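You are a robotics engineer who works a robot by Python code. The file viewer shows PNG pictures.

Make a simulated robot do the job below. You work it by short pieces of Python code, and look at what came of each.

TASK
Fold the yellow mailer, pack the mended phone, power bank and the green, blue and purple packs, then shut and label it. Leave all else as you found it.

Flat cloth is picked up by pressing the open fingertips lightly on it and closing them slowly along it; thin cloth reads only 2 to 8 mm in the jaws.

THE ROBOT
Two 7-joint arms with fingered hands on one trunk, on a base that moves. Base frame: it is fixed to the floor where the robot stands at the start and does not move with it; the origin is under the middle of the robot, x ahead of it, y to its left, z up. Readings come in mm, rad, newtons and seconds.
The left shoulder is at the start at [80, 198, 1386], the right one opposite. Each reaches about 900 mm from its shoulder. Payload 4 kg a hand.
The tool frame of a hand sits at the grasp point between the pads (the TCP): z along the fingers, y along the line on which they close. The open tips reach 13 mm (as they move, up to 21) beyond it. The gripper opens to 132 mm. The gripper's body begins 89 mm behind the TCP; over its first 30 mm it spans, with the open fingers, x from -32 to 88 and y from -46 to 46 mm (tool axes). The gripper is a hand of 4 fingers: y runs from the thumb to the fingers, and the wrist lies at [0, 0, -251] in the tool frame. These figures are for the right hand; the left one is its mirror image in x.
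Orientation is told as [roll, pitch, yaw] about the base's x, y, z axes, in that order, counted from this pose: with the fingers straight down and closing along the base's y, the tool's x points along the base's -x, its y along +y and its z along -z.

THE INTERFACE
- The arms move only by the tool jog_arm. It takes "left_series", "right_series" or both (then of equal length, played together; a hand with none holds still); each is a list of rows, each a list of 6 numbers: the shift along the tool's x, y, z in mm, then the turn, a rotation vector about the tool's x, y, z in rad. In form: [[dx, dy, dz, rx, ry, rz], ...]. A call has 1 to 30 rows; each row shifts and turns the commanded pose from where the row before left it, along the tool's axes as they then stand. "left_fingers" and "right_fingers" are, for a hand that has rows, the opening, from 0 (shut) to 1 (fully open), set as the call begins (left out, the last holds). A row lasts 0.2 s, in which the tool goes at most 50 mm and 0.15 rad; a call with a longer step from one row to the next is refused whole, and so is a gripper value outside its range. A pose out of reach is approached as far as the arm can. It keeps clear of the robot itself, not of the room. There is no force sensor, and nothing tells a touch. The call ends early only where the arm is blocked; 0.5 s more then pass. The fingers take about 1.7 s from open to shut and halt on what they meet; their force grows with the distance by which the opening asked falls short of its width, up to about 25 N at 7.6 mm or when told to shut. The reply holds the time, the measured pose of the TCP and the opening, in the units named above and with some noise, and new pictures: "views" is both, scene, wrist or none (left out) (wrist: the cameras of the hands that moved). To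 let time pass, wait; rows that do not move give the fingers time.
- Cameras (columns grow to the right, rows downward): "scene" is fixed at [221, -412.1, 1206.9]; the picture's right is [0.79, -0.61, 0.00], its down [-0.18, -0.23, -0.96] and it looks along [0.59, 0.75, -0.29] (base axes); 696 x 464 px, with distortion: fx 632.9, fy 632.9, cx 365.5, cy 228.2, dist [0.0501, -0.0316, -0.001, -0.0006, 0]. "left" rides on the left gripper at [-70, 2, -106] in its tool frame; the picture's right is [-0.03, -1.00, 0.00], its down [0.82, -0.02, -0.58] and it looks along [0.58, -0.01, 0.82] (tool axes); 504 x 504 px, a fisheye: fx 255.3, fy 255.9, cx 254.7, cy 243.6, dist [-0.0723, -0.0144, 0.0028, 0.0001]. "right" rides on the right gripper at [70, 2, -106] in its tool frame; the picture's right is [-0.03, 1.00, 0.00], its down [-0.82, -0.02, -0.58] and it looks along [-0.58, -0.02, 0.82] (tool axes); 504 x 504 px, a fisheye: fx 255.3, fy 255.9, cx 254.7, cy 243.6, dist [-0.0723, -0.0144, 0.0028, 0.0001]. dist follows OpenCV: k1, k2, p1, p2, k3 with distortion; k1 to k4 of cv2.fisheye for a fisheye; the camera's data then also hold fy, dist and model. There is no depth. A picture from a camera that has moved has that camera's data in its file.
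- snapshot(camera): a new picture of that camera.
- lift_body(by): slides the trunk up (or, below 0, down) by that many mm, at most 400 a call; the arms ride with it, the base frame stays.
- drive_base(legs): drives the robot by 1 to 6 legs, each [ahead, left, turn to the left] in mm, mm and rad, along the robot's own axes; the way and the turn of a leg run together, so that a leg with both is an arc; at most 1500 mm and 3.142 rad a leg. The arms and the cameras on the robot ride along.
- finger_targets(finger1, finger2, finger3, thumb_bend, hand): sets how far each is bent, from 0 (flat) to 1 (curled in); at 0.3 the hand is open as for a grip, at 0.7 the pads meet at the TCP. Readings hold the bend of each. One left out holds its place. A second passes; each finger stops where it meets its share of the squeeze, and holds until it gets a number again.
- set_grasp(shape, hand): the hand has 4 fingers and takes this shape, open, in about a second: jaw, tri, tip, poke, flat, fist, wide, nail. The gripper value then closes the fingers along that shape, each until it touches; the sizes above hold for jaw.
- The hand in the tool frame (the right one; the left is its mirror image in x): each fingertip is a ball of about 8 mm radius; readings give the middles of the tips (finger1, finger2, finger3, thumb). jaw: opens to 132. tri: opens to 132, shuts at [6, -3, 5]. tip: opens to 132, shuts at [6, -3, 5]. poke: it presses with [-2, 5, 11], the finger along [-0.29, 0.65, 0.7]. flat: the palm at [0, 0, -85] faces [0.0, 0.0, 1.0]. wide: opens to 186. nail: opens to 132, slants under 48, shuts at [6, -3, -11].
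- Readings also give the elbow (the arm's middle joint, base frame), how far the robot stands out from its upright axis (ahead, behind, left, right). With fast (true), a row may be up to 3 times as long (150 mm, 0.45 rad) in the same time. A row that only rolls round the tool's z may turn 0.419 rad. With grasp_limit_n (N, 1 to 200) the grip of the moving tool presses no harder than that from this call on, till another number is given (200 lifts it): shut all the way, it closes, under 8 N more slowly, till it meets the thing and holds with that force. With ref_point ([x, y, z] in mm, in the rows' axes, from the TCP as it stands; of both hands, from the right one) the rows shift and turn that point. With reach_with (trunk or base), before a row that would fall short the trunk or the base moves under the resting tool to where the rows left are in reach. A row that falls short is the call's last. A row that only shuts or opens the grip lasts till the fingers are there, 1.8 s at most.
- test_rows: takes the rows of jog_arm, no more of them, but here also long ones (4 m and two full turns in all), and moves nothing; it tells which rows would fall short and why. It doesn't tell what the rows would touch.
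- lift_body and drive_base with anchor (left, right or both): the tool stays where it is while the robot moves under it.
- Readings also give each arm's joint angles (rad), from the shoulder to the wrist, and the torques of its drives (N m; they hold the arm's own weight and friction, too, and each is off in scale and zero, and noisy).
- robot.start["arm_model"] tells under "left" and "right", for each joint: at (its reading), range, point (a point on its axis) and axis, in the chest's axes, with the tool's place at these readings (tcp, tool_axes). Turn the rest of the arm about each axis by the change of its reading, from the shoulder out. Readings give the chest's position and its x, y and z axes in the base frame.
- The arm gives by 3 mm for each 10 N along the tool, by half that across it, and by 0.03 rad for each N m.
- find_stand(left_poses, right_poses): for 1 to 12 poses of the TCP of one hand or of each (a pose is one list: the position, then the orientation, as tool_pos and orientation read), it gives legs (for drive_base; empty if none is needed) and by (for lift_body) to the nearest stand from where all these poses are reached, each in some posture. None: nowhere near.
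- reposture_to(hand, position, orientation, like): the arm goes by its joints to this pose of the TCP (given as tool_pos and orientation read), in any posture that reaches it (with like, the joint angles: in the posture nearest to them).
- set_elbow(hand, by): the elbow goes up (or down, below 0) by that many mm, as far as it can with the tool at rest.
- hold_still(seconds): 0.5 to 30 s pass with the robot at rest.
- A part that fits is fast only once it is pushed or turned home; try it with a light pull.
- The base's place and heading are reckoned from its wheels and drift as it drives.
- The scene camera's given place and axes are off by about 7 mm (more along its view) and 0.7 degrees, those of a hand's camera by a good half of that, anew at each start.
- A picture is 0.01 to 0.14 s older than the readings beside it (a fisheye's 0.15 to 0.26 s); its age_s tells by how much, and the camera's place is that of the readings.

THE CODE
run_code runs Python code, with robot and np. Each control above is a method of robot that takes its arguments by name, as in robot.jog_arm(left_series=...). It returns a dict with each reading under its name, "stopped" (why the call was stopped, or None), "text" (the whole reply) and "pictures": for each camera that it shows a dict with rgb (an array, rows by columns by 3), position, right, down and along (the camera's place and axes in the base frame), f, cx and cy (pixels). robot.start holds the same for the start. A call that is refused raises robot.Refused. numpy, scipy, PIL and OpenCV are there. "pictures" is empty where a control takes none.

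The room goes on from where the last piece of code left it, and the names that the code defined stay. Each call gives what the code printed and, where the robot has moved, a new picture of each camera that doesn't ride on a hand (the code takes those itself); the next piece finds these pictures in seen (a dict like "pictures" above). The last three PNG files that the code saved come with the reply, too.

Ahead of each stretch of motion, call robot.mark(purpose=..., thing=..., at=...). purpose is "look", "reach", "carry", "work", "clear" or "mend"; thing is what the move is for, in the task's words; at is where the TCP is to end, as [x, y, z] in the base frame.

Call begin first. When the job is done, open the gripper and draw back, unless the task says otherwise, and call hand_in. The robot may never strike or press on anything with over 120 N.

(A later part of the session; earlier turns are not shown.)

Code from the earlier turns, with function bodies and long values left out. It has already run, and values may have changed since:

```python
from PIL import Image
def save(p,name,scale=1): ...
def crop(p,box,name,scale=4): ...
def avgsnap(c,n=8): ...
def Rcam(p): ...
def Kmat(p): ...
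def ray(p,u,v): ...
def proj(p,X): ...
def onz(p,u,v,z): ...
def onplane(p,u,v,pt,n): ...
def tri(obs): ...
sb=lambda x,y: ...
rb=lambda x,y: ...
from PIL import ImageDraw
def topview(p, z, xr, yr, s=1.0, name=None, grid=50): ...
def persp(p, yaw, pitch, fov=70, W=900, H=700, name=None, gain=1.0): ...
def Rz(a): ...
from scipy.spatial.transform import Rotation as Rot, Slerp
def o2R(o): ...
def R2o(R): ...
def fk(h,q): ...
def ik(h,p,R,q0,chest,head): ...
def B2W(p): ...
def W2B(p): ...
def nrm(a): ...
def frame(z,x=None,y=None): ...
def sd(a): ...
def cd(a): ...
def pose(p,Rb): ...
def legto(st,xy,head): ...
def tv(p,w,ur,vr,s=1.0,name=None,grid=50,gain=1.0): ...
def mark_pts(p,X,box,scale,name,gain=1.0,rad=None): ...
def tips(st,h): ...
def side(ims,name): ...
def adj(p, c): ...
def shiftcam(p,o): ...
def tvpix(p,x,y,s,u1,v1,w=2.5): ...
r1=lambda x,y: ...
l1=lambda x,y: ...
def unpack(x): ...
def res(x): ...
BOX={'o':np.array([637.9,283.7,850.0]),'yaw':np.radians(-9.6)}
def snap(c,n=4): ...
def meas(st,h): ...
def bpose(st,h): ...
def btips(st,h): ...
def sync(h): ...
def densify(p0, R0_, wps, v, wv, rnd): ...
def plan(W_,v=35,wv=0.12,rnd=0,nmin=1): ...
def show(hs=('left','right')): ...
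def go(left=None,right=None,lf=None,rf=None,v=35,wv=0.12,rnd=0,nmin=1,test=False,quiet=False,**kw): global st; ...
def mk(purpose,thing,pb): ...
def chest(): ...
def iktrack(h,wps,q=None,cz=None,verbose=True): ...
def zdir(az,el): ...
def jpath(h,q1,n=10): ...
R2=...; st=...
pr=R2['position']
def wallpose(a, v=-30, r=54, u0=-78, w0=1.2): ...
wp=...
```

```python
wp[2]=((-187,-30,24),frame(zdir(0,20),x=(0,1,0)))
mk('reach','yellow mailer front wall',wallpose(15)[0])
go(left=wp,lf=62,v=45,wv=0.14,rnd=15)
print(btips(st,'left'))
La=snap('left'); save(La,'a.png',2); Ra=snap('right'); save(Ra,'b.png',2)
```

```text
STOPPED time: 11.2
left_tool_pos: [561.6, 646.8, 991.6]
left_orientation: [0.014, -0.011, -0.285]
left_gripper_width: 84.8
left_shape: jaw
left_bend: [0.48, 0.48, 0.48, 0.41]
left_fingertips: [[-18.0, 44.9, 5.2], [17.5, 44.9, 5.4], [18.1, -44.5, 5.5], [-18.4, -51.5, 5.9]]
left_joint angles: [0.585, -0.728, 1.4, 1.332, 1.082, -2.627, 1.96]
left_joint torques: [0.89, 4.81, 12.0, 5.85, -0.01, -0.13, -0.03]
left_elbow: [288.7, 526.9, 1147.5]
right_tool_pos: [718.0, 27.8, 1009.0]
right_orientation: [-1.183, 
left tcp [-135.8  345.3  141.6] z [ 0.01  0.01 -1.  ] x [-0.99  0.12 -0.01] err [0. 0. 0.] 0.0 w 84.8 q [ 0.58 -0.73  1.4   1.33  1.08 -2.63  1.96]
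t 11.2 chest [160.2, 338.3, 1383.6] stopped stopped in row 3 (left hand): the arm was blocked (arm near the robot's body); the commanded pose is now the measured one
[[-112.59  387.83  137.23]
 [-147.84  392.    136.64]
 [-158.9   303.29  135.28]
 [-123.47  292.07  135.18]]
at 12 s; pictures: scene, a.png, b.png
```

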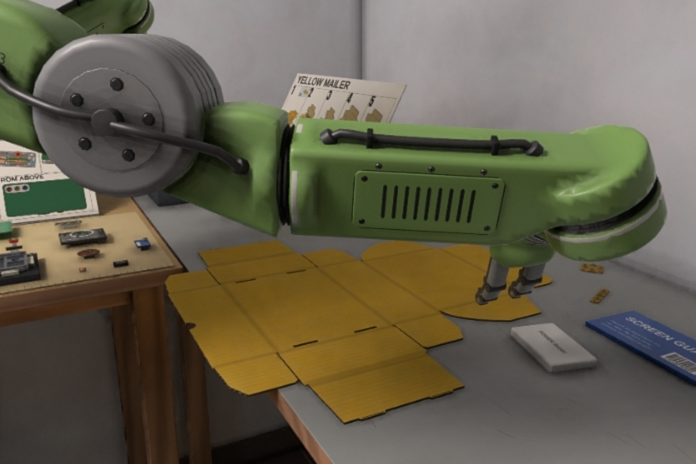

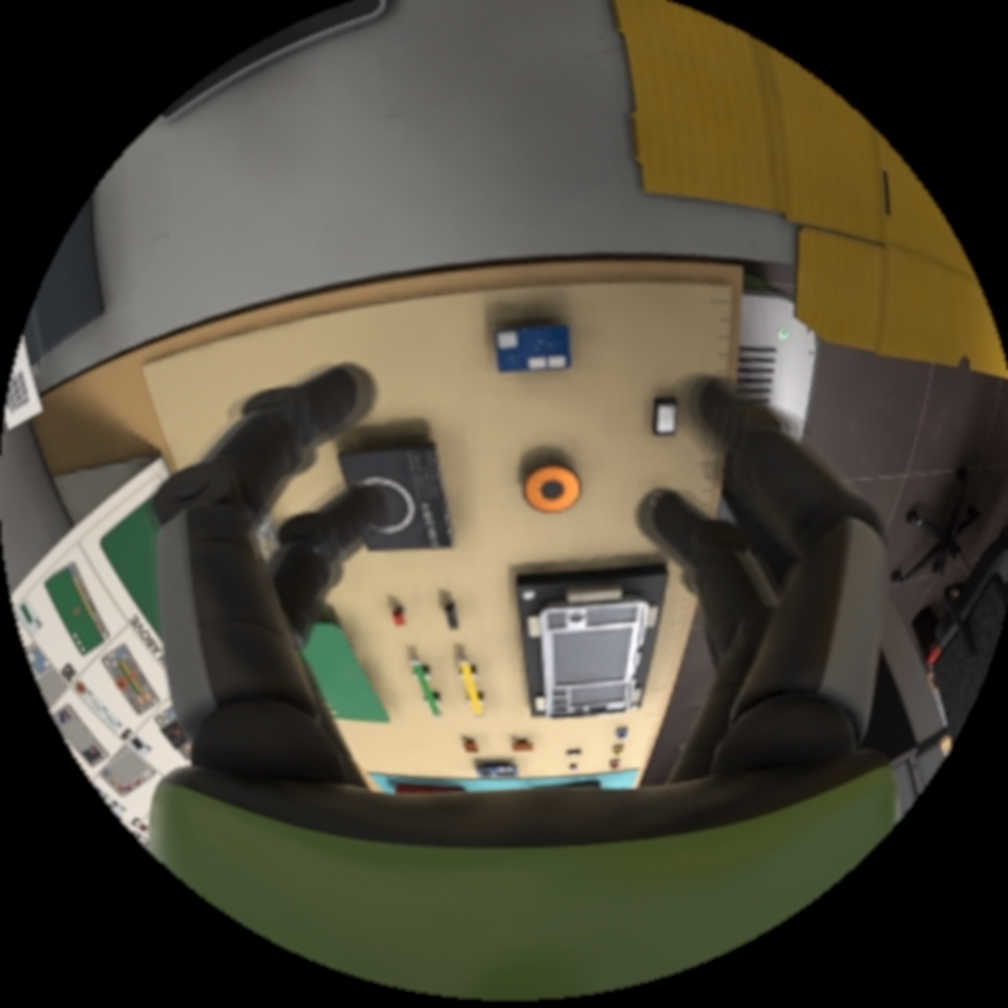

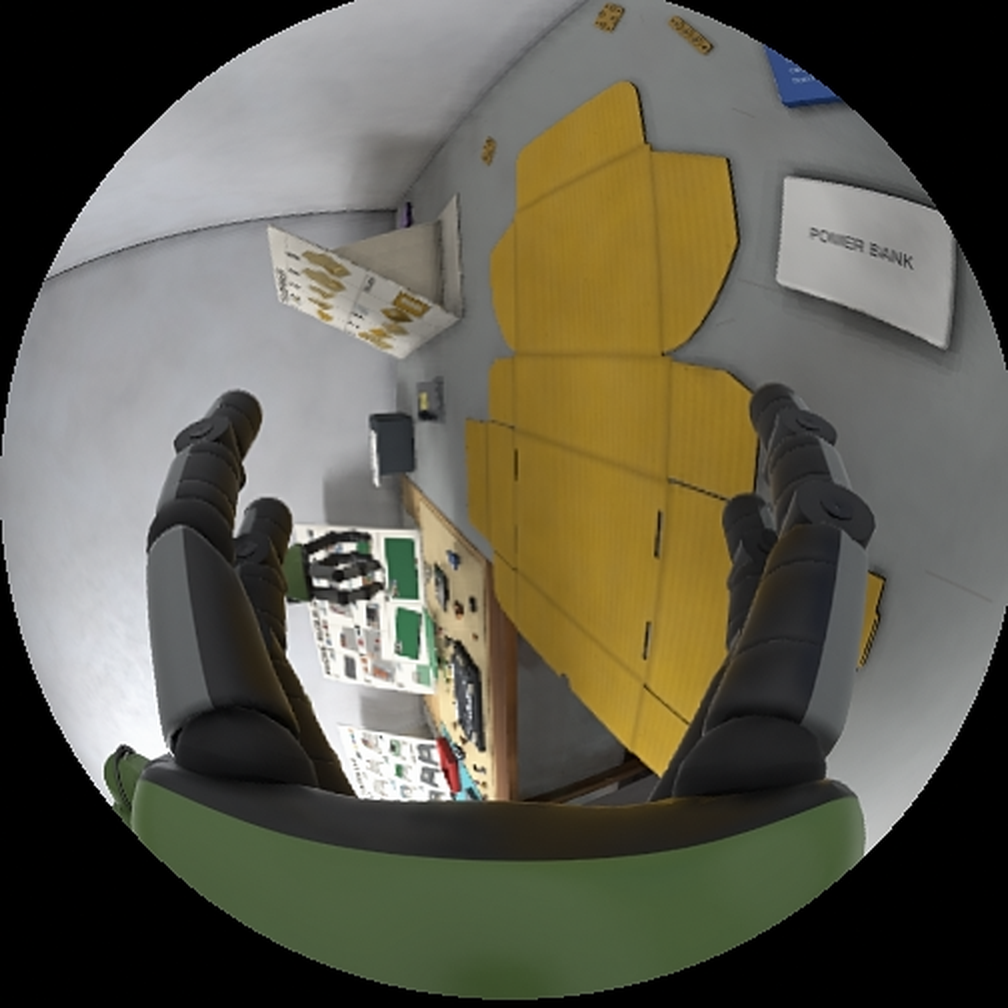

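```python
print(fk('left',st['left_joint angles'])[2][2], fk('left',robot.start['left_joint angles'])[2][2])
def simtrack(h,poses,q=None):
    ch,hd=chest(); q=np.array(st[h+'_joint angles']) if q is None else q
    for p,R in poses:
        q,e1,e2,J=ik(h,p,R,q,ch,hd); print(W2B(p).round(),q,round(e1,1),'knee',fk(h,q)[2][2].round(),'elb',fk(h,q)[2][3].round())
wp=[((-70,270,135),frame(zdir(0,90),x=(-0.9,0.45,0))),((-75,70,115),frame(zdir(0,85),x=(-0.3,1,0))),((-150,-30,80),frame(zdir(0,60),x=(0,1,0))),((-187,-30,24),frame(zdir(0,20),x=(0,1,0))),wallpose(15)]
ps=go(left=wp,test=True,v=45,wv=0.14,rnd=25)
simtrack('left',ps['left'])
```

```text
[ -14.42  134.86 -125.12] [  -6.08  131.94 -129.48]
19 rows every row is in reach
left fingertips at the last pose, as now bent (base frame): [[517.0, 256.0, 901.0], [523.0, 292.0, 901.0], [503.0, 295.0, 826.0], [496.0, 260.0, 822.0]]
[-136.  345.  142.] [ 0.58 -0.73  1.39  1.33  1.08 -2.62  1.95] 0.0 knee [ -14.  135. -125.] elb [  96.  208. -235.]
[-123.  330.  140.] [ 0.52 -0.71  1.39  1.32  1.08 -2.62  1.95] 0.0 knee [ -16.  142. -128.] elb [ 100.  209. -235.]
[-96. 300. 138.] [ 0.4  -0.65  1.37  1.27  1.08 -2.62  1.93] 0.0 knee [ -15.  157. -133.] elb [ 112.  211. -236.]
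[-74. 269. 135.] [ 0.29 -0.6   1.34  1.24  1.08 -2.62  1.89] 0.0 knee [ -11.  169. -139.] elb [ 123.  210. -238.]
[-71. 235. 132.] [ 0.19 -0.61  1.31  1.29  1.07 -2.61  1.84] 0.0 knee [ -16.  178. -137.] elb [ 117.  204. -243.]
[-72. 201. 128.] [ 0.09 -0.63  1.28  1.35  1.05 -2.59  1.79] 0.0 knee [ -20.  188. -135.] elb [ 109.  199. -248.]
[-73. 167. 125.] [-0.02 -0.64  1.24  1.4   1.02 -2.56  1.74] 0.0 knee [ -21.  198. -135.] elb [ 104.  196. -253.]
[-73. 133. 121.] [-0.12 -0.63  1.2   1.43  1.   -2.54  1.68] 0.0 knee [ -19.  209. -136.] elb [ 102.  194. -257.]
[-74.  99. 118.] [-0.23 -0.6   1.16  1.45  0.97 -2.51  1.63] 0.0 knee [ -14.  218. -138.] elb [ 103.  191. -261.]
[-81.  65. 112.] [-0.35 -0.6   1.09  1.52  0.89 -2.44  1.56] 0.0 knee [ -10.  229. -139.] elb [  95.  191. -269.]
[-100.   37.  103.] [-0.51 -0.65  0.98  1.67  0.69 -2.27  1.49] 0.0 knee [ -10.  246. -133.] elb [  68.  203. -281.]
[-120.   10.   94.] [-0.7  -0.69  0.88  1.78  0.48 -2.1   1.47] 0.0 knee [  -4.  266. -129.] elb [  48.  223. -287.]
[-140.  -16.   85.] [-0.9  -0.72  0.8   1.82  0.28 -1.96  1.52] 0.0 knee [  10.  283. -126.] elb [  42.  244. -290.]
[-154.  -29.   74.] [-1.08 -0.74  0.73  1.83  0.06 -1.84  1.62] 0.0 knee [  26.  296. -124.] elb [  42.  266. -292.]
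[-161.  -30.   63.] [-1.23 -0.75  0.65  1.81 -0.15 -1.75  1.77] 0.0 knee [  41.  304. -123.] elb [  48.  286. -293.]
[-169.  -30.   51.] [-1.38 -0.73  0.58  1.75 -0.33 -1.74  1.96] 0.0 knee [  57.  307. -124.] elb [  60.  297. -296.]
[-176.  -30.   40.] [-1.52 -0.69  0.52  1.66 -0.46 -1.79  2.17] 0.0 knee [  73.  303. -129.] elb [  74.  297. -301.]
[-182.  -30.   29.] [-1.62 -0.62  0.45  1.54 -0.56 -1.87  2.37] 0.0 knee [  84.  294. -136.] elb [  84.  287. -308.]
[-152.  -30.   19.] [-1.53 -0.55  0.39  1.42 -0.76 -1.74  2.39] 0.0 knee [  75.  284. -143.] elb [  76.  276. -315.]
[-130.  -30.   15.] [-1.43 -0.52  0.37  1.38 -0.88 -1.62  2.36] 0.0 knee [  67.  279. -146.] elb [  69.  269. -317.]
at 12 s; pictures: scene
```

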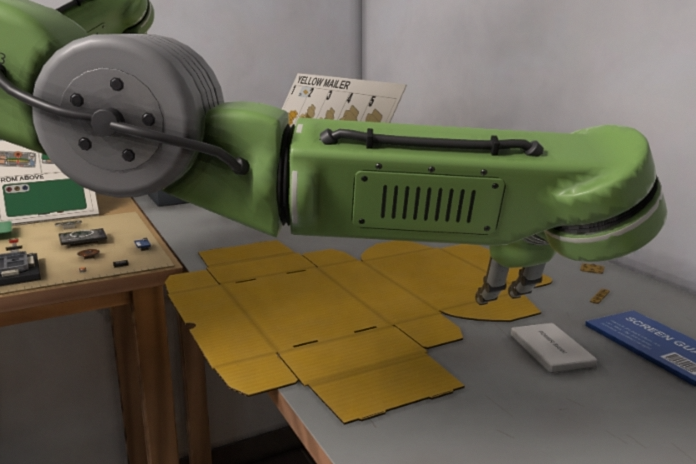

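```python
wp[0]=((-45,280,135),wp[0][1]); wp[1]=((-50,70,115),wp[1][1])
mk('reach','yellow mailer front wall',wallpose(15)[0])
go(left=wp,v=45,wv=0.14,rnd=18)
print(btips(st,'left'),st['left_fingertips'])
La=snap('left'); save(La,'a.png',2); Ra=snap('right'); save(Ra,'b.png',2)
```

```text
left tcp [-129.8  -31.7   13.5] z [ 0.97  0.   -0.26] x [0. 1. 0.] err [ 0.3 -1.7 -1.7] 0.006 w 61.7 q [-1.42 -0.57  0.48  1.31 -0.89 -1.61  2.36]
t 16.1 chest [157.7, 337.1, 1380.4] stopped None
[[-115.26  -50.09   50.51]
 [-114.97  -13.69   50.52]
 [-135.14  -13.2   -25.65]
 [-133.69  -49.1   -26.12]] [[-18.2, 39.6, 4.6], [18.2, 39.5, 4.9], [18.3, -39.3, 4.9], [-17.6, -39.2, 6.4]]
at 16 s; pictures: scene, a.png, b.png
```

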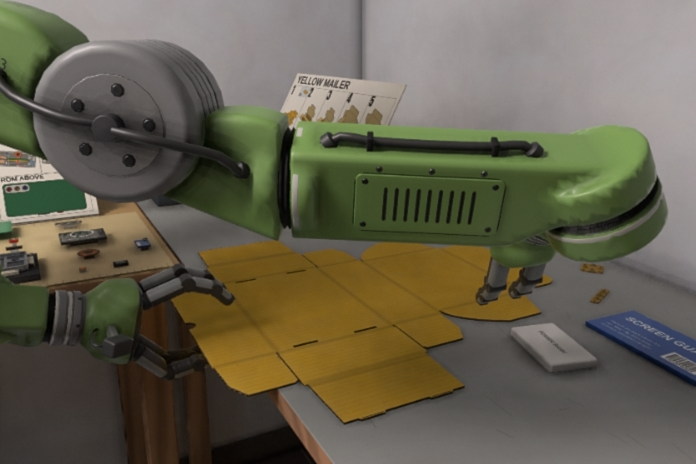

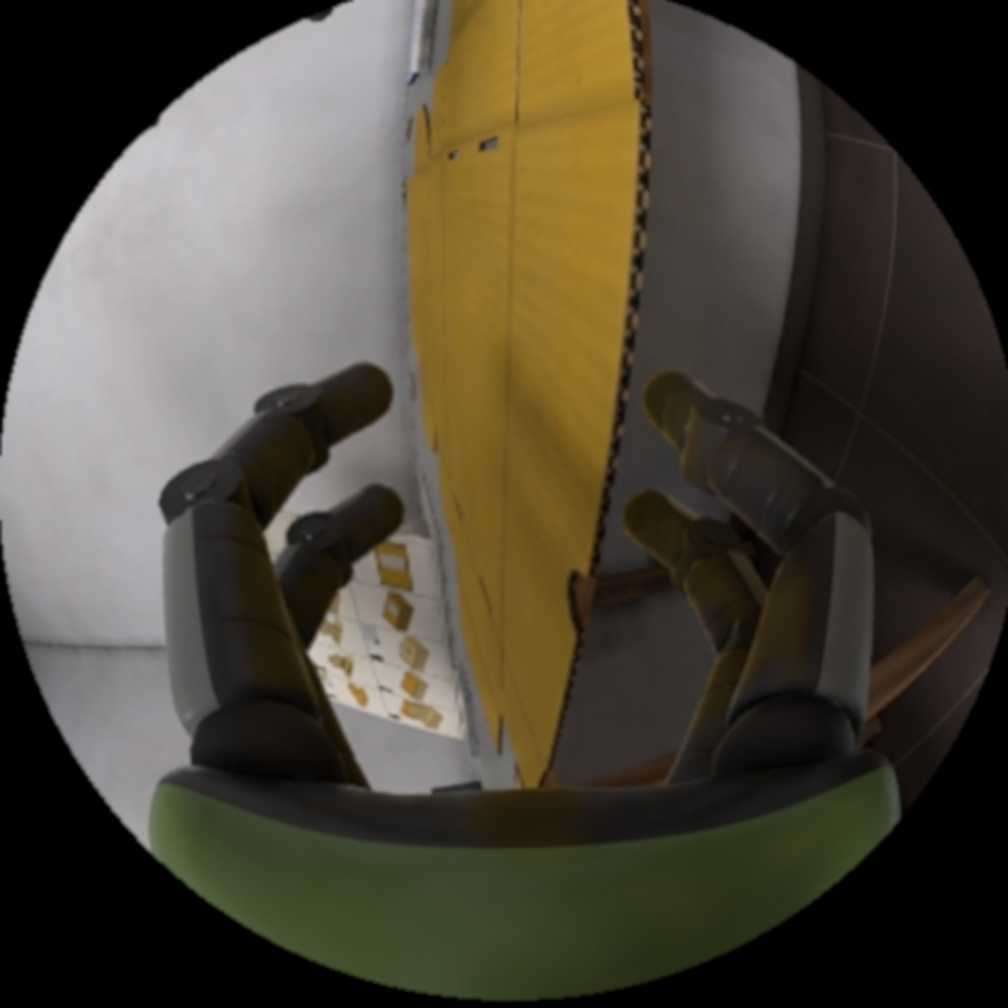

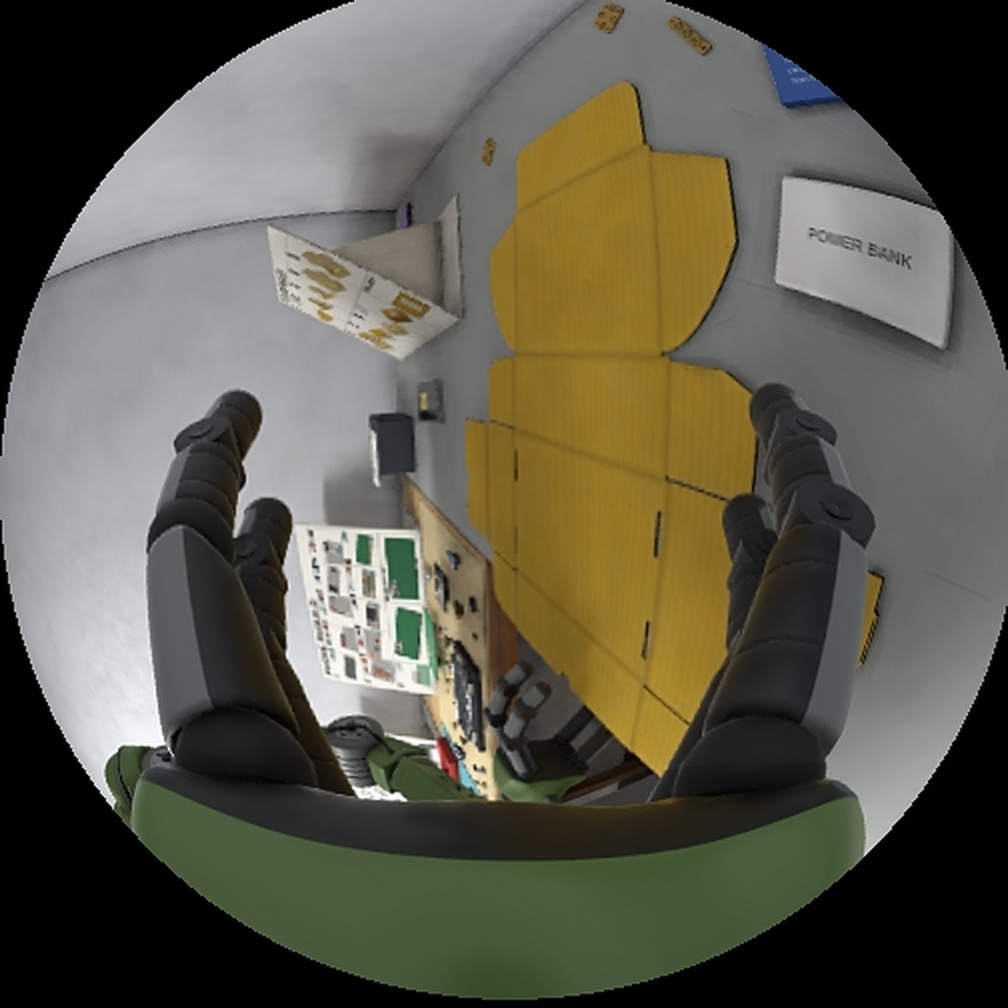

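```python
def grip(h,mm,**kw):
    global st
    st=robot.jog_arm(**{h+'_series':[[0,0,0,0,0,0]],h+'_fingers':float(np.clip(mm/132,0,1))},**kw)
    print(h,'width',st[h+'_gripper_width'],st['stopped'])
def rotp(ps,axis,deg,pt):
    Rm=Rot.from_rotvec(nrm(axis)*np.radians(deg)).as_matrix(); return np.array(pt,float)+Rm@(np.array(ps[0],float)-pt),Rm@ps[1]
mk('work','yellow mailer',rotp(wallpose(15),(1,0,0),-11,(0,230,0))[0])
grip('left',0)
print(st['left_fingertips'])
Lb=snap('left',2)
go(left=[rotp(wallpose(15),(1,0,0),-a,(0,230,0)) for a in (5,11)],v=12,wv=0.05)
La=snap('left'); Ra=snap('right'); side([Image.fromarray(Lb['rgb']).resize((756,756)),Image.fromarray(La['rgb']).resize((756,756))],'a.png'); save(Ra,'b.png',2)
```

```text
left width 10.1 None
[[-17.5, -0.6, 1.4], [18.6, 0.3, 1.9], [18.3, -12.0, 3.1], [-18.0, -11.5, 3.0]]
left tcp [-131.7  -22.6   65. ] z [ 0.97 -0.05 -0.25] x [ 0.    0.98 -0.19] err [-1.5 -0.2  0.5] 0.005 w 10.1 q [-1.41 -0.73  0.55  1.52 -0.9  -1.57  2.41]
t 20.7 chest [157.6, 337.2, 1380.4] stopped None
at 21 s; pictures: scene, a.png, b.png
```

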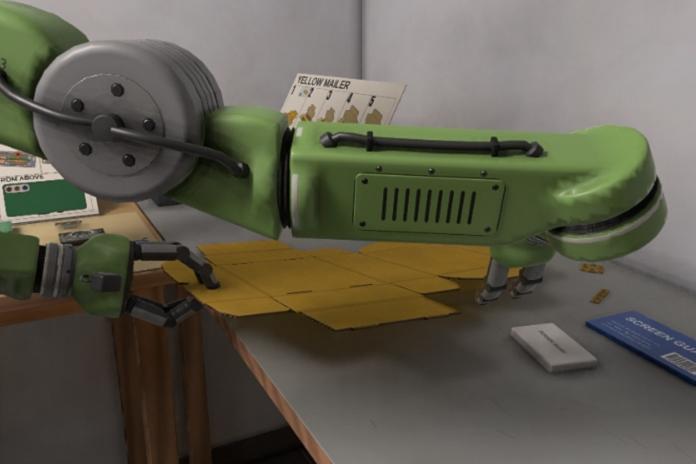

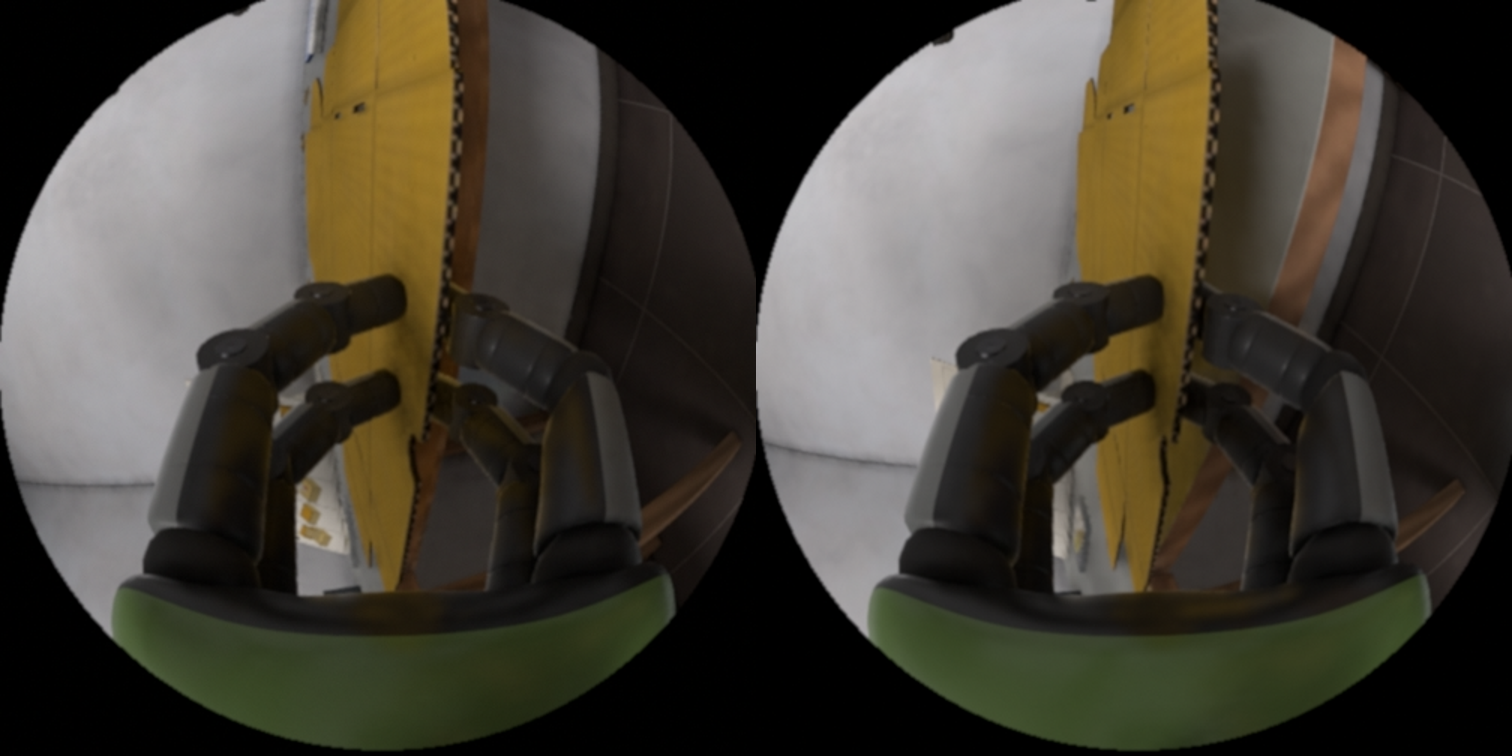

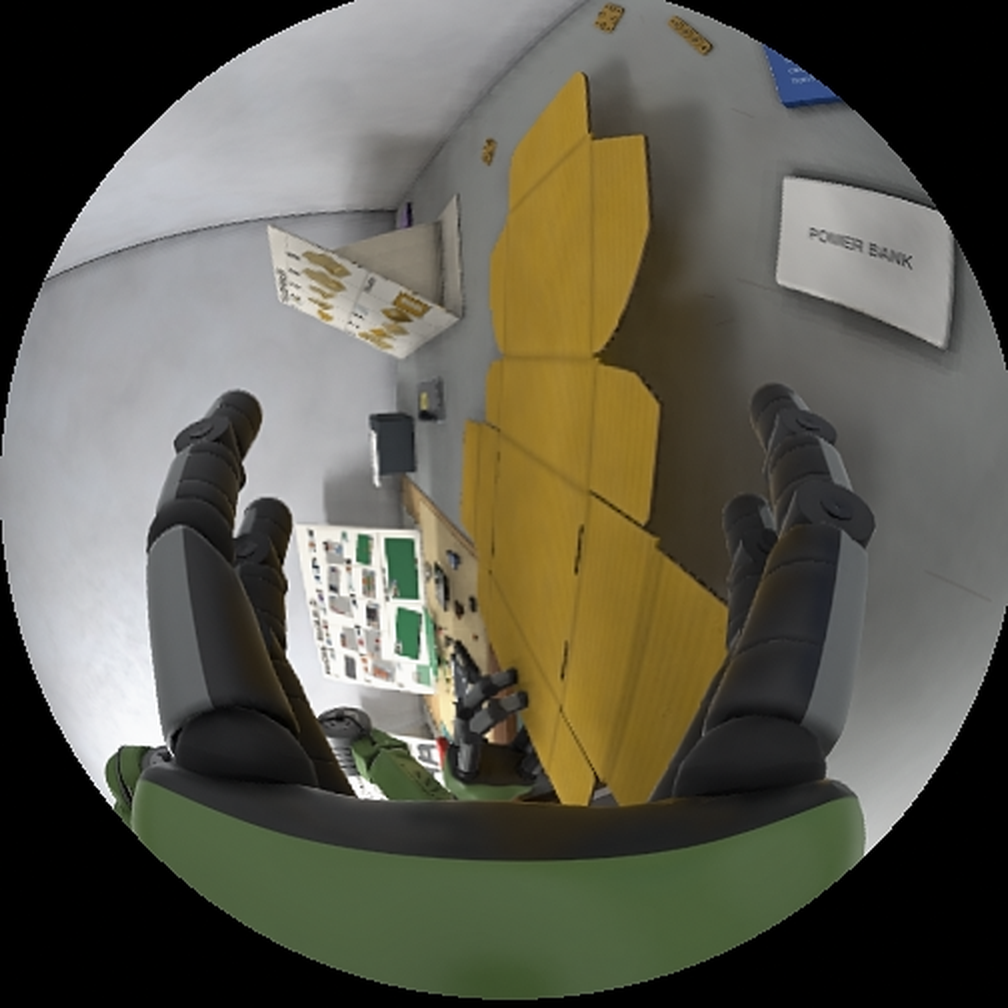

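```python
Sa=snap('scene')
crop(Sa,(150,225,560,365),'a.png',3.5)
# predicted positions for a rigid roll
def rollpt(p,deg=-11,pv=200): return rotp((p,np.eye(3)),(1,0,0),deg,(0,pv,0))[0]
for n,(u,v),uv in [('lh',(155.3,-111.8),(596,356)),('wt',(272,-177),(645,136)),('eb',(81,-190.5),(647,527)),('cb',(78,-119),(591,492)),('lf',(300.7,-110),(590,135)),('inb',(70,-280),(728,604))]:
    r=[]
    X=onplane(Ra,uv[0]/2-.5,uv[1]/2-.5,B2W(rollpt((u,v,2))),Rz(BOX['yaw'])@[0,1,0]); print(n,rollpt((u,v,2)).round(),W2B(X).round(1),((proj(Sa,X)[0]+.5-[150,225])*3.5).round())
```

```text
lh [ 155. -106.   61.] [ 150.1 -105.7   47.6] [999. 187.]
wt [ 272. -170.   74.] [ 269.6 -169.7   53.3] [1360.  174.]
eb [  81. -183.   76.] [  73.8 -182.9   67.4] [941. 248.]
cb [  78. -113.   63.] [  71.7 -112.8   54.5] [829. 214.]
lf [ 301. -104.   61.] [ 298.8 -103.9   44.1] [1299.  131.]
inb [  70. -271.   94.] [  83.1 -270.8  105.1] [1133.  228.]
at 21 s; pictures: a.png
```

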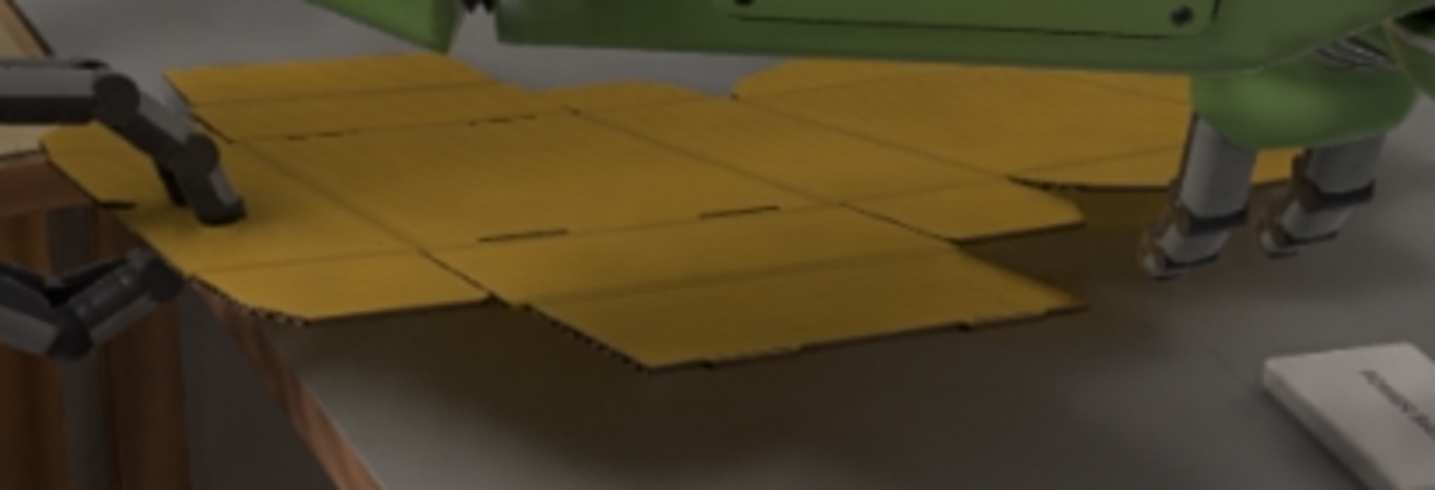

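```python
sa=lambda x,y:(150+x/3.5-.5,225+y/3.5-.5)
for n,uv,xy in [('lh',(596,356),(1012,178)),('eb',(647,527),(958,241)),('cb',(591,492),(843,204)),('eb2',(659,404),(1083,219)),('side_b',(657,541),(960,250))]:
    X,e=tri([(Ra,uv[0]/2-.5,uv[1]/2-.5),(Sa,*sa(*xy))]); print(n,W2B(X).round(1),e)
pl,Rl=meas(st,'left')
def infing(u,v,x=-27): return (Rl.T@(onplane(La,u,v,pl+Rl@[x,0,0],Rl[:,0])-pl)).round(1)
print('132',infing(180/2,492/2),infing(208/2,412/2),infing(245/2,395/2,-18),infing(240/2,760/2,-22))
print('62',infing(195/2,485/2),infing(283/2,400/2),infing(367/2,387/2,-18), '| thumb',infing(835/2,505/2),infing(730/2,411/2),infing(668/2,395/2,-18))
print('0',infing(226/1.5,351/1.5),infing(320/1.5,292/1.5),infing(388/1.5,295/1.5,-18),'| thumb',infing(585/1.5,365/1.5),infing(482/1.5,303/1.5))
side([mark_pts(Sa,tips(st,'left'),(110,225,240,340),8,None,2,8)],'a.png')
```

```text
lh [ 150.  -114.4   53.9] [0.6, 0.6]
eb [  76.3 -188.8   71.7] [0.3, 0.3]
cb [  73.8 -119.3   59.4] [0.7, 0.7]
eb2 [ 129.7 -185.8   67.1] [0.8, 0.8]
side_b [  72.2 -196.4   72. ] [0.0, 0.0]
132 [-27.   55.7 -52.6] [-27.   66.2 -24.1] [-18.   72.3   3.3] [-22.   29.9 -91.5]
62 [-27.   53.5 -50.5] [-27.   48.5 -20.3] [-18.   37.3   4.9] | thumb [-27.  -51.2 -52.6] [-27.  -42.5 -21. ] [-18.  -37.5   4.6]
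0 [-27.   34.7 -45.4] [-27.   18.6 -16.9] [-18.    0.3   1.3] | thumb [-27.  -41.5 -47.7] [-27.  -23.3 -20.7]
at 21 s; pictures: a.png
```

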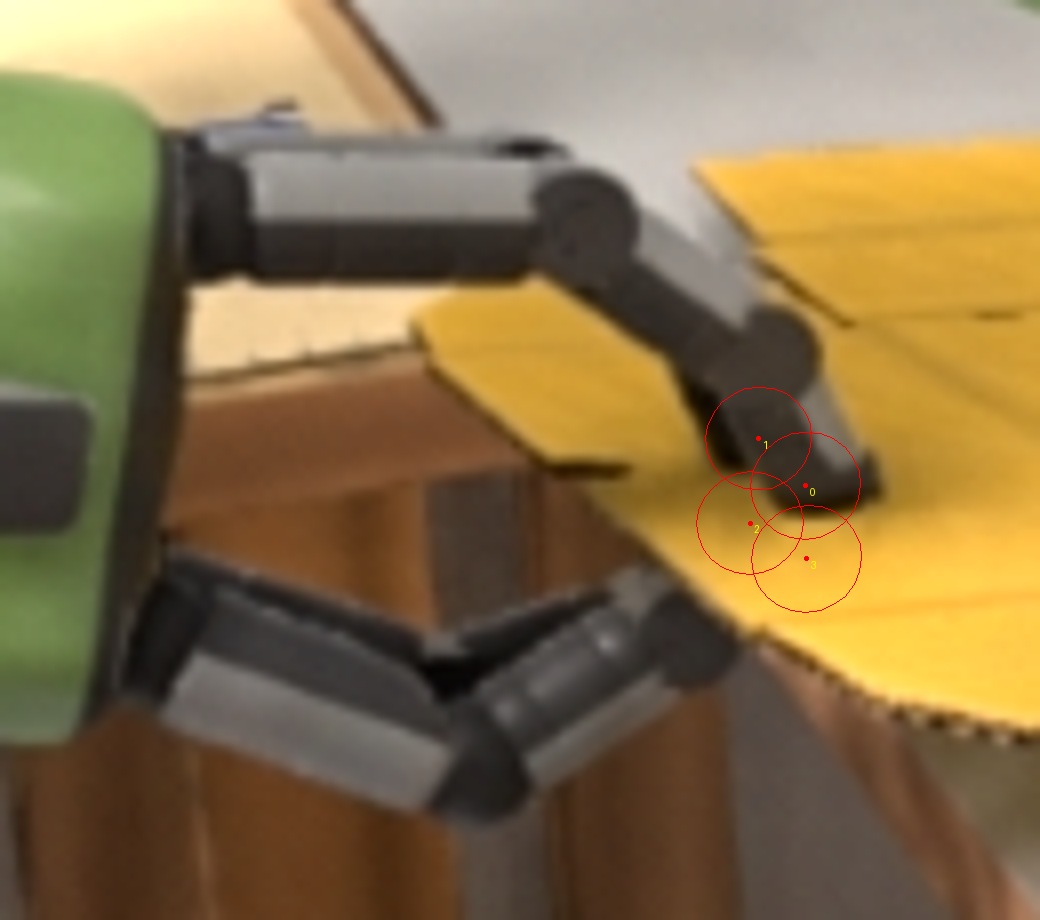

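```python
def Hm(R=np.eye(3),t=(0,0,0)):
    H=np.eye(4); H[:3,:3]=R; H[:3,3]=t; return H
def hinge(pt,axis,deg):
    R=Rot.from_rotvec(nrm(axis)*np.radians(deg)).as_matrix(); pt=np.array(pt,float); return Hm(R,pt-R@pt)
def blank(a={},T=None):
    g=lambda k:a.get(k,0.); T=Hm(t=(0,0,1.2)) if T is None else T; Pn={}
    def add(n,H,poly): Pn[n]=(H@np.array([[x,y,0,1] for x,y in poly]).T).T[:,:3]
    add('base',T,[(-78,-119),(78,-119),(78,119),(-78,119)])
    F=T@hinge((-78,0,0),(0,1,0),g('f')); add('f',F,[(-78,-118),(-78,118),(-153.7,118),(-153.7,-118)])
    Bk=T@hinge((78,0,0),(0,-1,0),g('b')); add('b',Bk,[(78,-118),(78,118),(155,118),(155,-118)])
    Ld=Bk@hinge((155,0,0),(0,-1,0),g('lid')); add('lid',Ld,[(155,-111),(155,111),(301,111),(301,-111)])
    add('tuck',Ld@hinge((301,0,0),(0,-1,0),g('tuck')),[(301,-106),(301,106),(360,104),(372,92),(372,-92),(360,-104)])
    for s,n in ((1,'L'),(-1,'R')):
        add('ef'+n,F@hinge((0,118*s,0),(s,0,0),g('ef'+n)),[(-81,118*s),(-81,191*s),(-136,191*s),(-149,165*s),(-151,118*s)])
        add('eb'+n,Bk@hinge((0,118*s,0),(s,0,0),g('eb'+n)),[(81,118*s),(81,191*s),(135,191*s),(148,165*s),(151,118*s)])
        add('w'+n,Ld@hinge((0,111*s,0),(s,0,0),g('w'+n)),[(156,111*s),(163,132*s),(178,153*s),(198,169*s),(218,178*s),(272,178*s),(298,111*s)])
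        Sd=T@hinge((0,119*s,0),(s,0,0),g('s'+n)); add('s'+n,Sd,[(-78,119*s),(-78,197*s),(78,197*s),(78,119*s)])
        In=Sd@hinge((0,197*s,0),(s,0,0),g('i'+n)/2)@hinge((0,203*s,0),(s,0,0),g('i'+n)/2); add('i'+n,In,[(-74,203*s),(-71,280*s),(71,280*s),(74,203*s)])
    return Pn
def fingerpts(op):
    f=lambda v:np.interp(op,[0,62,132,186],v)
    return [(33,-95),(f([39,53,56,66]),f([-46,-51,-52,-60])),(f([22,46,67,85]),f([-18,-21,-23,-38])),(8+op/2,f([5,5,5,-13]))]
def handballs(h,ps,op):
    p,R=np.array(ps[0],float),ps[1]; B=[]; fp=fingerpts(op); m=1 if h=='right' else -1
    for sx in (1,-1):
        for sy in (1,-1):
            for k,(nm,r) in enumerate((('prox',11),('mid',9.5),('dist',8))):
                for t in np.linspace(0,1,5):
                    y,z=np.array(fp[k])*(1-t)+np.array(fp[k+1])*t
                    B.append(((18*sx,y*sy,z),r,('tip' if k==2 and t==1 else nm)+('+y' if sy>0 else '-y')+('+x' if sx>0 else '-x')))
    for x in np.linspace(-27,27,5):
        for y in np.linspace(-38,38,6):
            for z in (-94,-112,-130): B.append(((x,y,z),9,'palm'))
    for x in (45,60,74):
        for y in (-8,8): B.append(((x*m,y,-112),14,'cam'))
    for z in (-160,-190,-220): B.append(((0,0,z),40,'neck'))
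    B.append(((0,0,-251),62,'wrist'))
    return np.array([b[0] for b in B],float)@R.T+p,np.array([b[1] for b in B],float),[b[2] for b in B]
from matplotlib.path import Path as MPath
def polydist(poly,X):
    n=nrm(np.cross(poly[1]-poly[0],poly[2]-poly[0])+np.cross(poly[2]-poly[0],poly[3]-poly[0])); e1=nrm(poly[1]-poly[0]); e2=np.cross(n,e1)
    q=np.stack([(X-poly[0])@e1,(X-poly[0])@e2],1); pp=np.stack([(poly-poly[0])@e1,(poly-poly[0])@e2],1)
    ins=MPath(pp).contains_points(q); d=np.full(len(X),1e9)
    for i in range(len(poly)):
        a,b=poly[i],poly[(i+1)%len(poly)]; t=np.clip((X-a)@(b-a)/((b-a)@(b-a)),0,1); d=np.minimum(d,np.linalg.norm(X-a-t[:,None]*(b-a),axis=1))
    return np.where(ins,np.abs((X-poly[0])@n),d)
def clear(h,ps,op,Pn,lim=8,tag=''):
    X,r,nm=handballs(h,ps,op); out=[]
    for k,poly in Pn.items():
        d=polydist(poly,X)-r-1.2; i=np.argmin(d)
        if d[i]<lim: out.append(f'{k}:{nm[i]}:{d[i]:.0f}')
    d=np.where(X[:,0]+r>-108,X[:,2]-r,99); i=np.argmin(d)
    if d[i]<lim+4: out.append(f'TABLE:{nm[i]}:{d[i]:.0f}')
    print(tag,h,np.array(ps[0],float).round(),' '.join(out))
def overlay(p,Pn,box=None,scale=2,name=None,gain=1.0):
    box=box or (0,0,p['rgb'].shape[1],p['rgb'].shape[0])
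    im=Image.fromarray(np.clip(p['rgb']*float(gain),0,255).astype(np.uint8)).crop(box); im=im.resize((int(im.width*scale),int(im.height*scale)),Image.BICUBIC); d=ImageDraw.Draw(im)
    for k,poly in Pn.items():
        for i in range(len(poly)):
            a,b=poly[i],poly[(i+1)%len(poly)]; X=np.array([B2W(a+(b-a)*t) for t in np.linspace(0,1,12)])
            if ((X-p['position'])@p['along']).min()<5: continue
            d.line([tuple(q) for q in (proj(p,X)+.5-box[:2])*scale],fill=(0,255,255))
    if name: im.save(name)
    return im
Tnow=Hm(t=(-4,-5,-3))@hinge((0,200,0),(1,0,0),-11)@hinge((-130,0,0),(0,1,0),0)@Hm(t=(0,0,3))
Pn=blank({'b':-4,'lid':2,'sR':-3,'iR':-6,'sL':8,'wL':8},Tnow)
overlay(Ra,Pn,None,2,'a.png')
Rin=frame(zdir(68,12),x=(1,0,0))
for s_ in (130,110,80,50,20,0):
    clear('right',(np.array((208,-93,60))-s_*zdir(68,0),Rin),52,Pn,15)
iktrack('right',[((208,-93,60),Rin)],cz=1305); iktrack('left',[bpose(st,'left'),wallpose(15),wallpose(60),wallpose(90),wallpose(115)],cz=1305);
```

```text
Traceback (most recent call last):
  File "code25", line 40, in <module>
    from matplotlib.path import Path as MPath
ModuleNotFoundError: No module named 'matplotlib'
at 21 s; pictures: none, as the robot has not moved
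```

```python
def inpoly(pp,q):
    ins=np.zeros(len(q),bool)
    for i in range(len(pp)):
        a,b=pp[i],pp[(i+1)%len(pp)]
        if abs(a[1]-b[1])<1e-9: continue
        ins^=((a[1]>q[:,1])!=(b[1]>q[:,1]))&(q[:,0]<(b[0]-a[0])*(q[:,1]-a[1])/(b[1]-a[1])+a[0])
    return ins
def polydist(poly,X):
    n=nrm(np.cross(poly[1]-poly[0],poly[2]-poly[0])+np.cross(poly[2]-poly[0],poly[3]-poly[0])); e1=nrm(poly[1]-poly[0]); e2=np.cross(n,e1)
    q=np.stack([(X-poly[0])@e1,(X-poly[0])@e2],1); pp=np.stack([(poly-poly[0])@e1,(poly-poly[0])@e2],1)
    ins=inpoly(pp,q); d=np.full(len(X),1e9)
    for i in range(len(poly)):
        a,b=poly[i],poly[(i+1)%len(poly)]; t=np.clip((X-a)@(b-a)/((b-a)@(b-a)),0,1); d=np.minimum(d,np.linalg.norm(X-a-t[:,None]*(b-a),axis=1))
    return np.where(ins,np.abs((X-poly[0])@n),d)
def clear(h,ps,op,Pn,lim=8,tag=''):
    X,r,nm=handballs(h,ps,op); out=[]
    for k,poly in Pn.items():
        d=polydist(poly,X)-r-1.2; i=np.argmin(d)
        if d[i]<lim: out.append(f'{k}:{nm[i]}:{d[i]:.0f}')
    d=np.where(X[:,0]+r>-108,X[:,2]-r,99); i=np.argmin(d)
    if d[i]<lim+4: out.append(f'TABLE:{nm[i]}:{d[i]:.0f}')
    print(tag,h,np.array(ps[0],float).round(),' '.join(out))
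def overlay(p,Pn,box=None,scale=2,name=None,gain=1.0):
    box=box or (0,0,p['rgb'].shape[1],p['rgb'].shape[0])
    im=Image.fromarray(np.clip(p['rgb']*float(gain),0,255).astype(np.uint8)).crop(box); im=im.resize((int(im.width*scale),int(im.height*scale)),Image.BICUBIC); d=ImageDraw.Draw(im)
    for k,poly in Pn.items():
        for i in range(len(poly)):
            a,b=poly[i],poly[(i+1)%len(poly)]; X=np.array([B2W(a+(b-a)*t) for t in np.linspace(0,1,12)])
            if ((X-p['position'])@p['along']).min()<5: continue
            d.line([tuple(q) for q in (proj(p,X)+.5-box[:2])*scale],fill=(0,255,255))
    if name: im.save(name)
    return im
Tnow=Hm(t=(-4,-5,-5))@hinge((0,200,0),(1,0,0),-11)@Hm(t=(0,0,2))
Pn=blank({'b':-4,'lid':2,'sR':-3,'iR':-6,'sL':8,'wL':8},Tnow)
overlay(Ra,Pn,None,2,'a.png')
Rin=frame(zdir(68,12),x=(1,0,0))
for s_ in (130,110,80,50,20,0):
    clear('right',(np.array((208,-93,60))-s_*zdir(68,0),Rin),52,Pn,15)
iktrack('right',[((208,-93,60),Rin)],cz=1305); iktrack('left',[bpose(st,'left'),wallpose(15),wallpose(60),wallpose(90),wallpose(115)],cz=1305);
```

```text
right [ 159. -214.   60.] TABLE:prox+y-x:9
 right [ 167. -195.   60.] TABLE:prox+y-x:9
 right [ 178. -167.   60.] TABLE:prox+y-x:9
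 right [ 189. -139.   60.] TABLE:prox+y-x:9
 right [ 201. -112.   60.] lid:tip+y+x:14 ebR:palm:-1 wR:tip+y+x:14 TABLE:prox+y-x:9
 right [208. -93.  60.] lid:tip+y+x:10 ebR:palm:-0 wR:palm:11 iR:wrist:13 TABLE:prox+y-x:9
right [208 -93  60] [ 0.18  0.61  0.3   0.34  1.89 -1.57  1.67] 0.0 0.0 elbow [-158. -271.  243.] wrist [ 116. -321.  112.]
left [-132.  -23.   65.] [-1.41 -0.86  0.67  1.73 -0.83 -1.62  2.23] 0.0 0.0 elbow [-423.  291.  174.] wrist [-375.   -9.  128.]
left [-130.  -30.   15.] [-1.42 -0.73  0.61  1.55 -0.83 -1.67  2.17] 0.0 0.0 elbow [-417.  264.  159.] wrist [-373.  -30.   80.]
left [-105.  -30.   48.] [-0.85 -0.74  1.02  1.69  0.26 -1.96  1.41] 0.0 0.0 elbow [-424.  193.  180.] wrist [-231.  -30.  266.]
left [-78. -30.  55.] [-0.55 -0.46  1.41  0.98  0.97 -2.48  1.52] 0.0 0.0 elbow [-333.  126.  236.] wrist [-78. -30. 307.]
left [-55. -30.  50.] [-0.41  0.11  1.3   0.21  1.36 -2.73  1.63] 0.0 0.0 elbow [-230.   93.  297.] wrist [ 51. -30. 278.]
at 21 s; pictures: a.png
```

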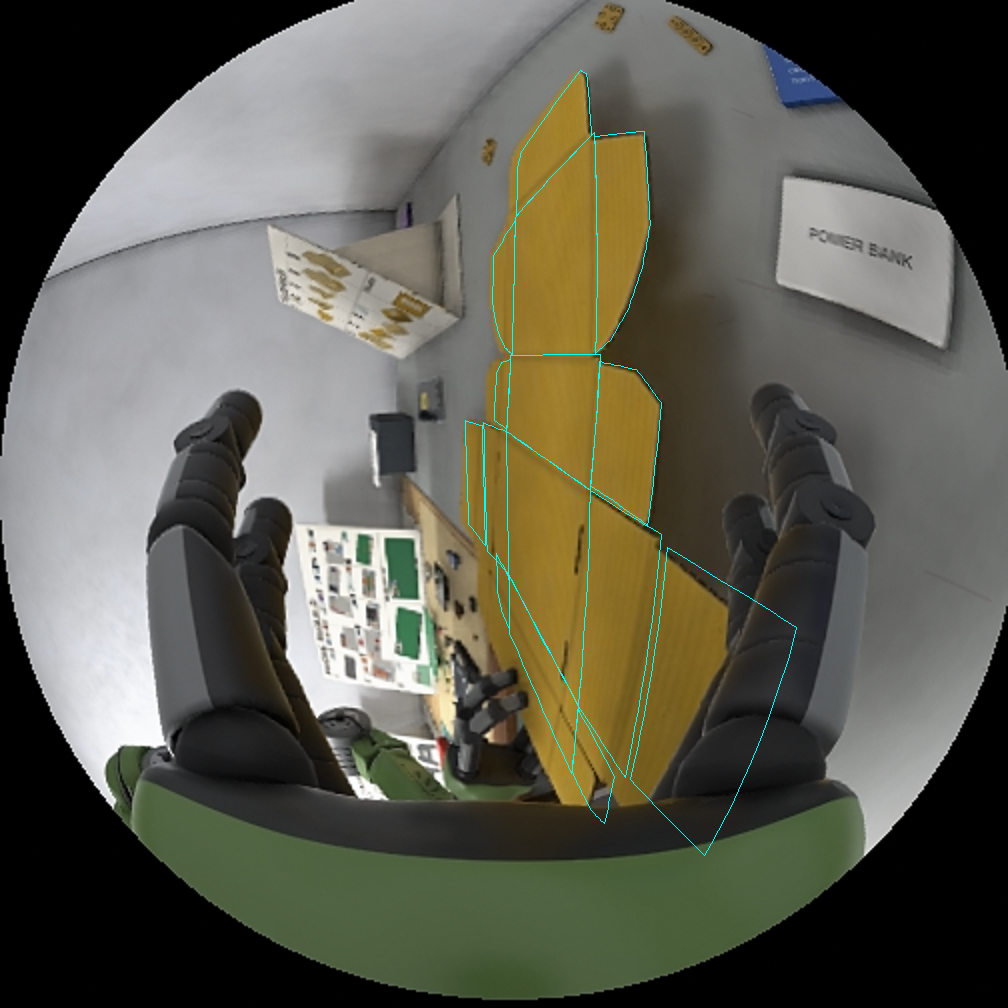

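```python
mk('reach','yellow mailer lid',(208,-95,62))
st=robot.lift_body(by=-90,anchor='both'); show()
Rin=frame(zdir(71,14),x=(1,0,0)); pin=np.array((208,-95,61.))
wp=[(pin-125*zdir(71,0)+[0,0,8],Rin),(pin-90*zdir(71,0),Rin),(pin,Rin)]
sync('right')
go(right=wp,test=True);
```

```text
left tcp [-130.   -22.7   65. ] z [ 0.97 -0.05 -0.25] x [ 0.    0.98 -0.19] err [ 0.1 -0.4  0.5] 0.004 w 10.1 q [-1.41 -0.76  0.5   1.86 -0.81 -1.64  2.18]
right tcp [ 119.9 -240.1  160.5] z [ 0.35  0.86 -0.37] x [ 0.94 -0.32  0.13] err [-0.1 -0.1  0.5] 0.006 w 131.9 q [ 0.48  0.12  1.01  0.6   1.94 -2.13  2.27]
t 22.9 chest [156.4, 337.0, 1299.6] stopped None
8 rows every row is in reach
right fingertips at the last pose, as now bent (base frame): [[843.0, 132.0, 839.0], [811.0, 149.0, 836.0], [817.0, 186.0, 979.0], [849.0, 170.0, 982.0]]
at 23 s; pictures: scene
```

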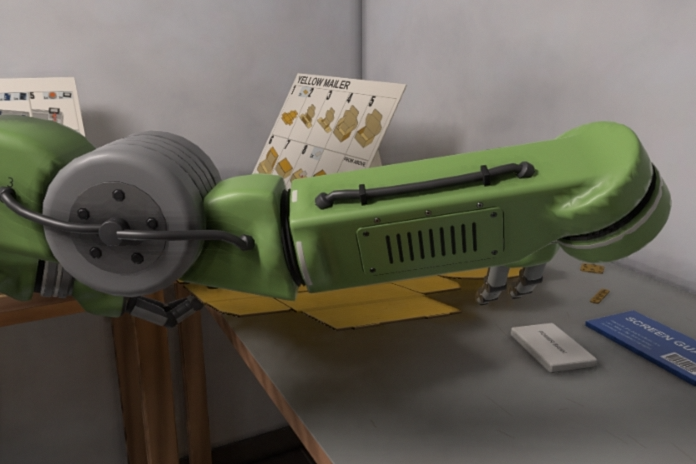

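```python
pin=np.array((208,-95,66.))
wp=[(pin-130*zdir(71,0)+[0,0,14],Rin),(pin-90*zdir(71,0)+[0,0,2],Rin),(pin,Rin)]
go(right=wp,rf=52,v=16,wv=0.05,rnd=15)
print(btips(st,'right'))
Ra=snap('right'); save(Ra,'a.png',2)
```

```text
right tcp [209.2 -93.9  66.3] z [ 0.31  0.92 -0.24] x [ 0.95 -0.3   0.08] err [1.2 1.1 0.3] 0.006 w 52.1 q [ 0.18  0.63  0.35  0.33  1.86 -1.64  1.75]
t 26.6 chest [157.8, 337.7, 1293.0] stopped None
[[ 227.73 -102.85   34.19]
 [ 193.5   -92.67   30.4 ]
 [ 193.23  -75.67   96.66]
 [ 227.53  -86.51   99.69]]
at 27 s; pictures: scene, a.png
```

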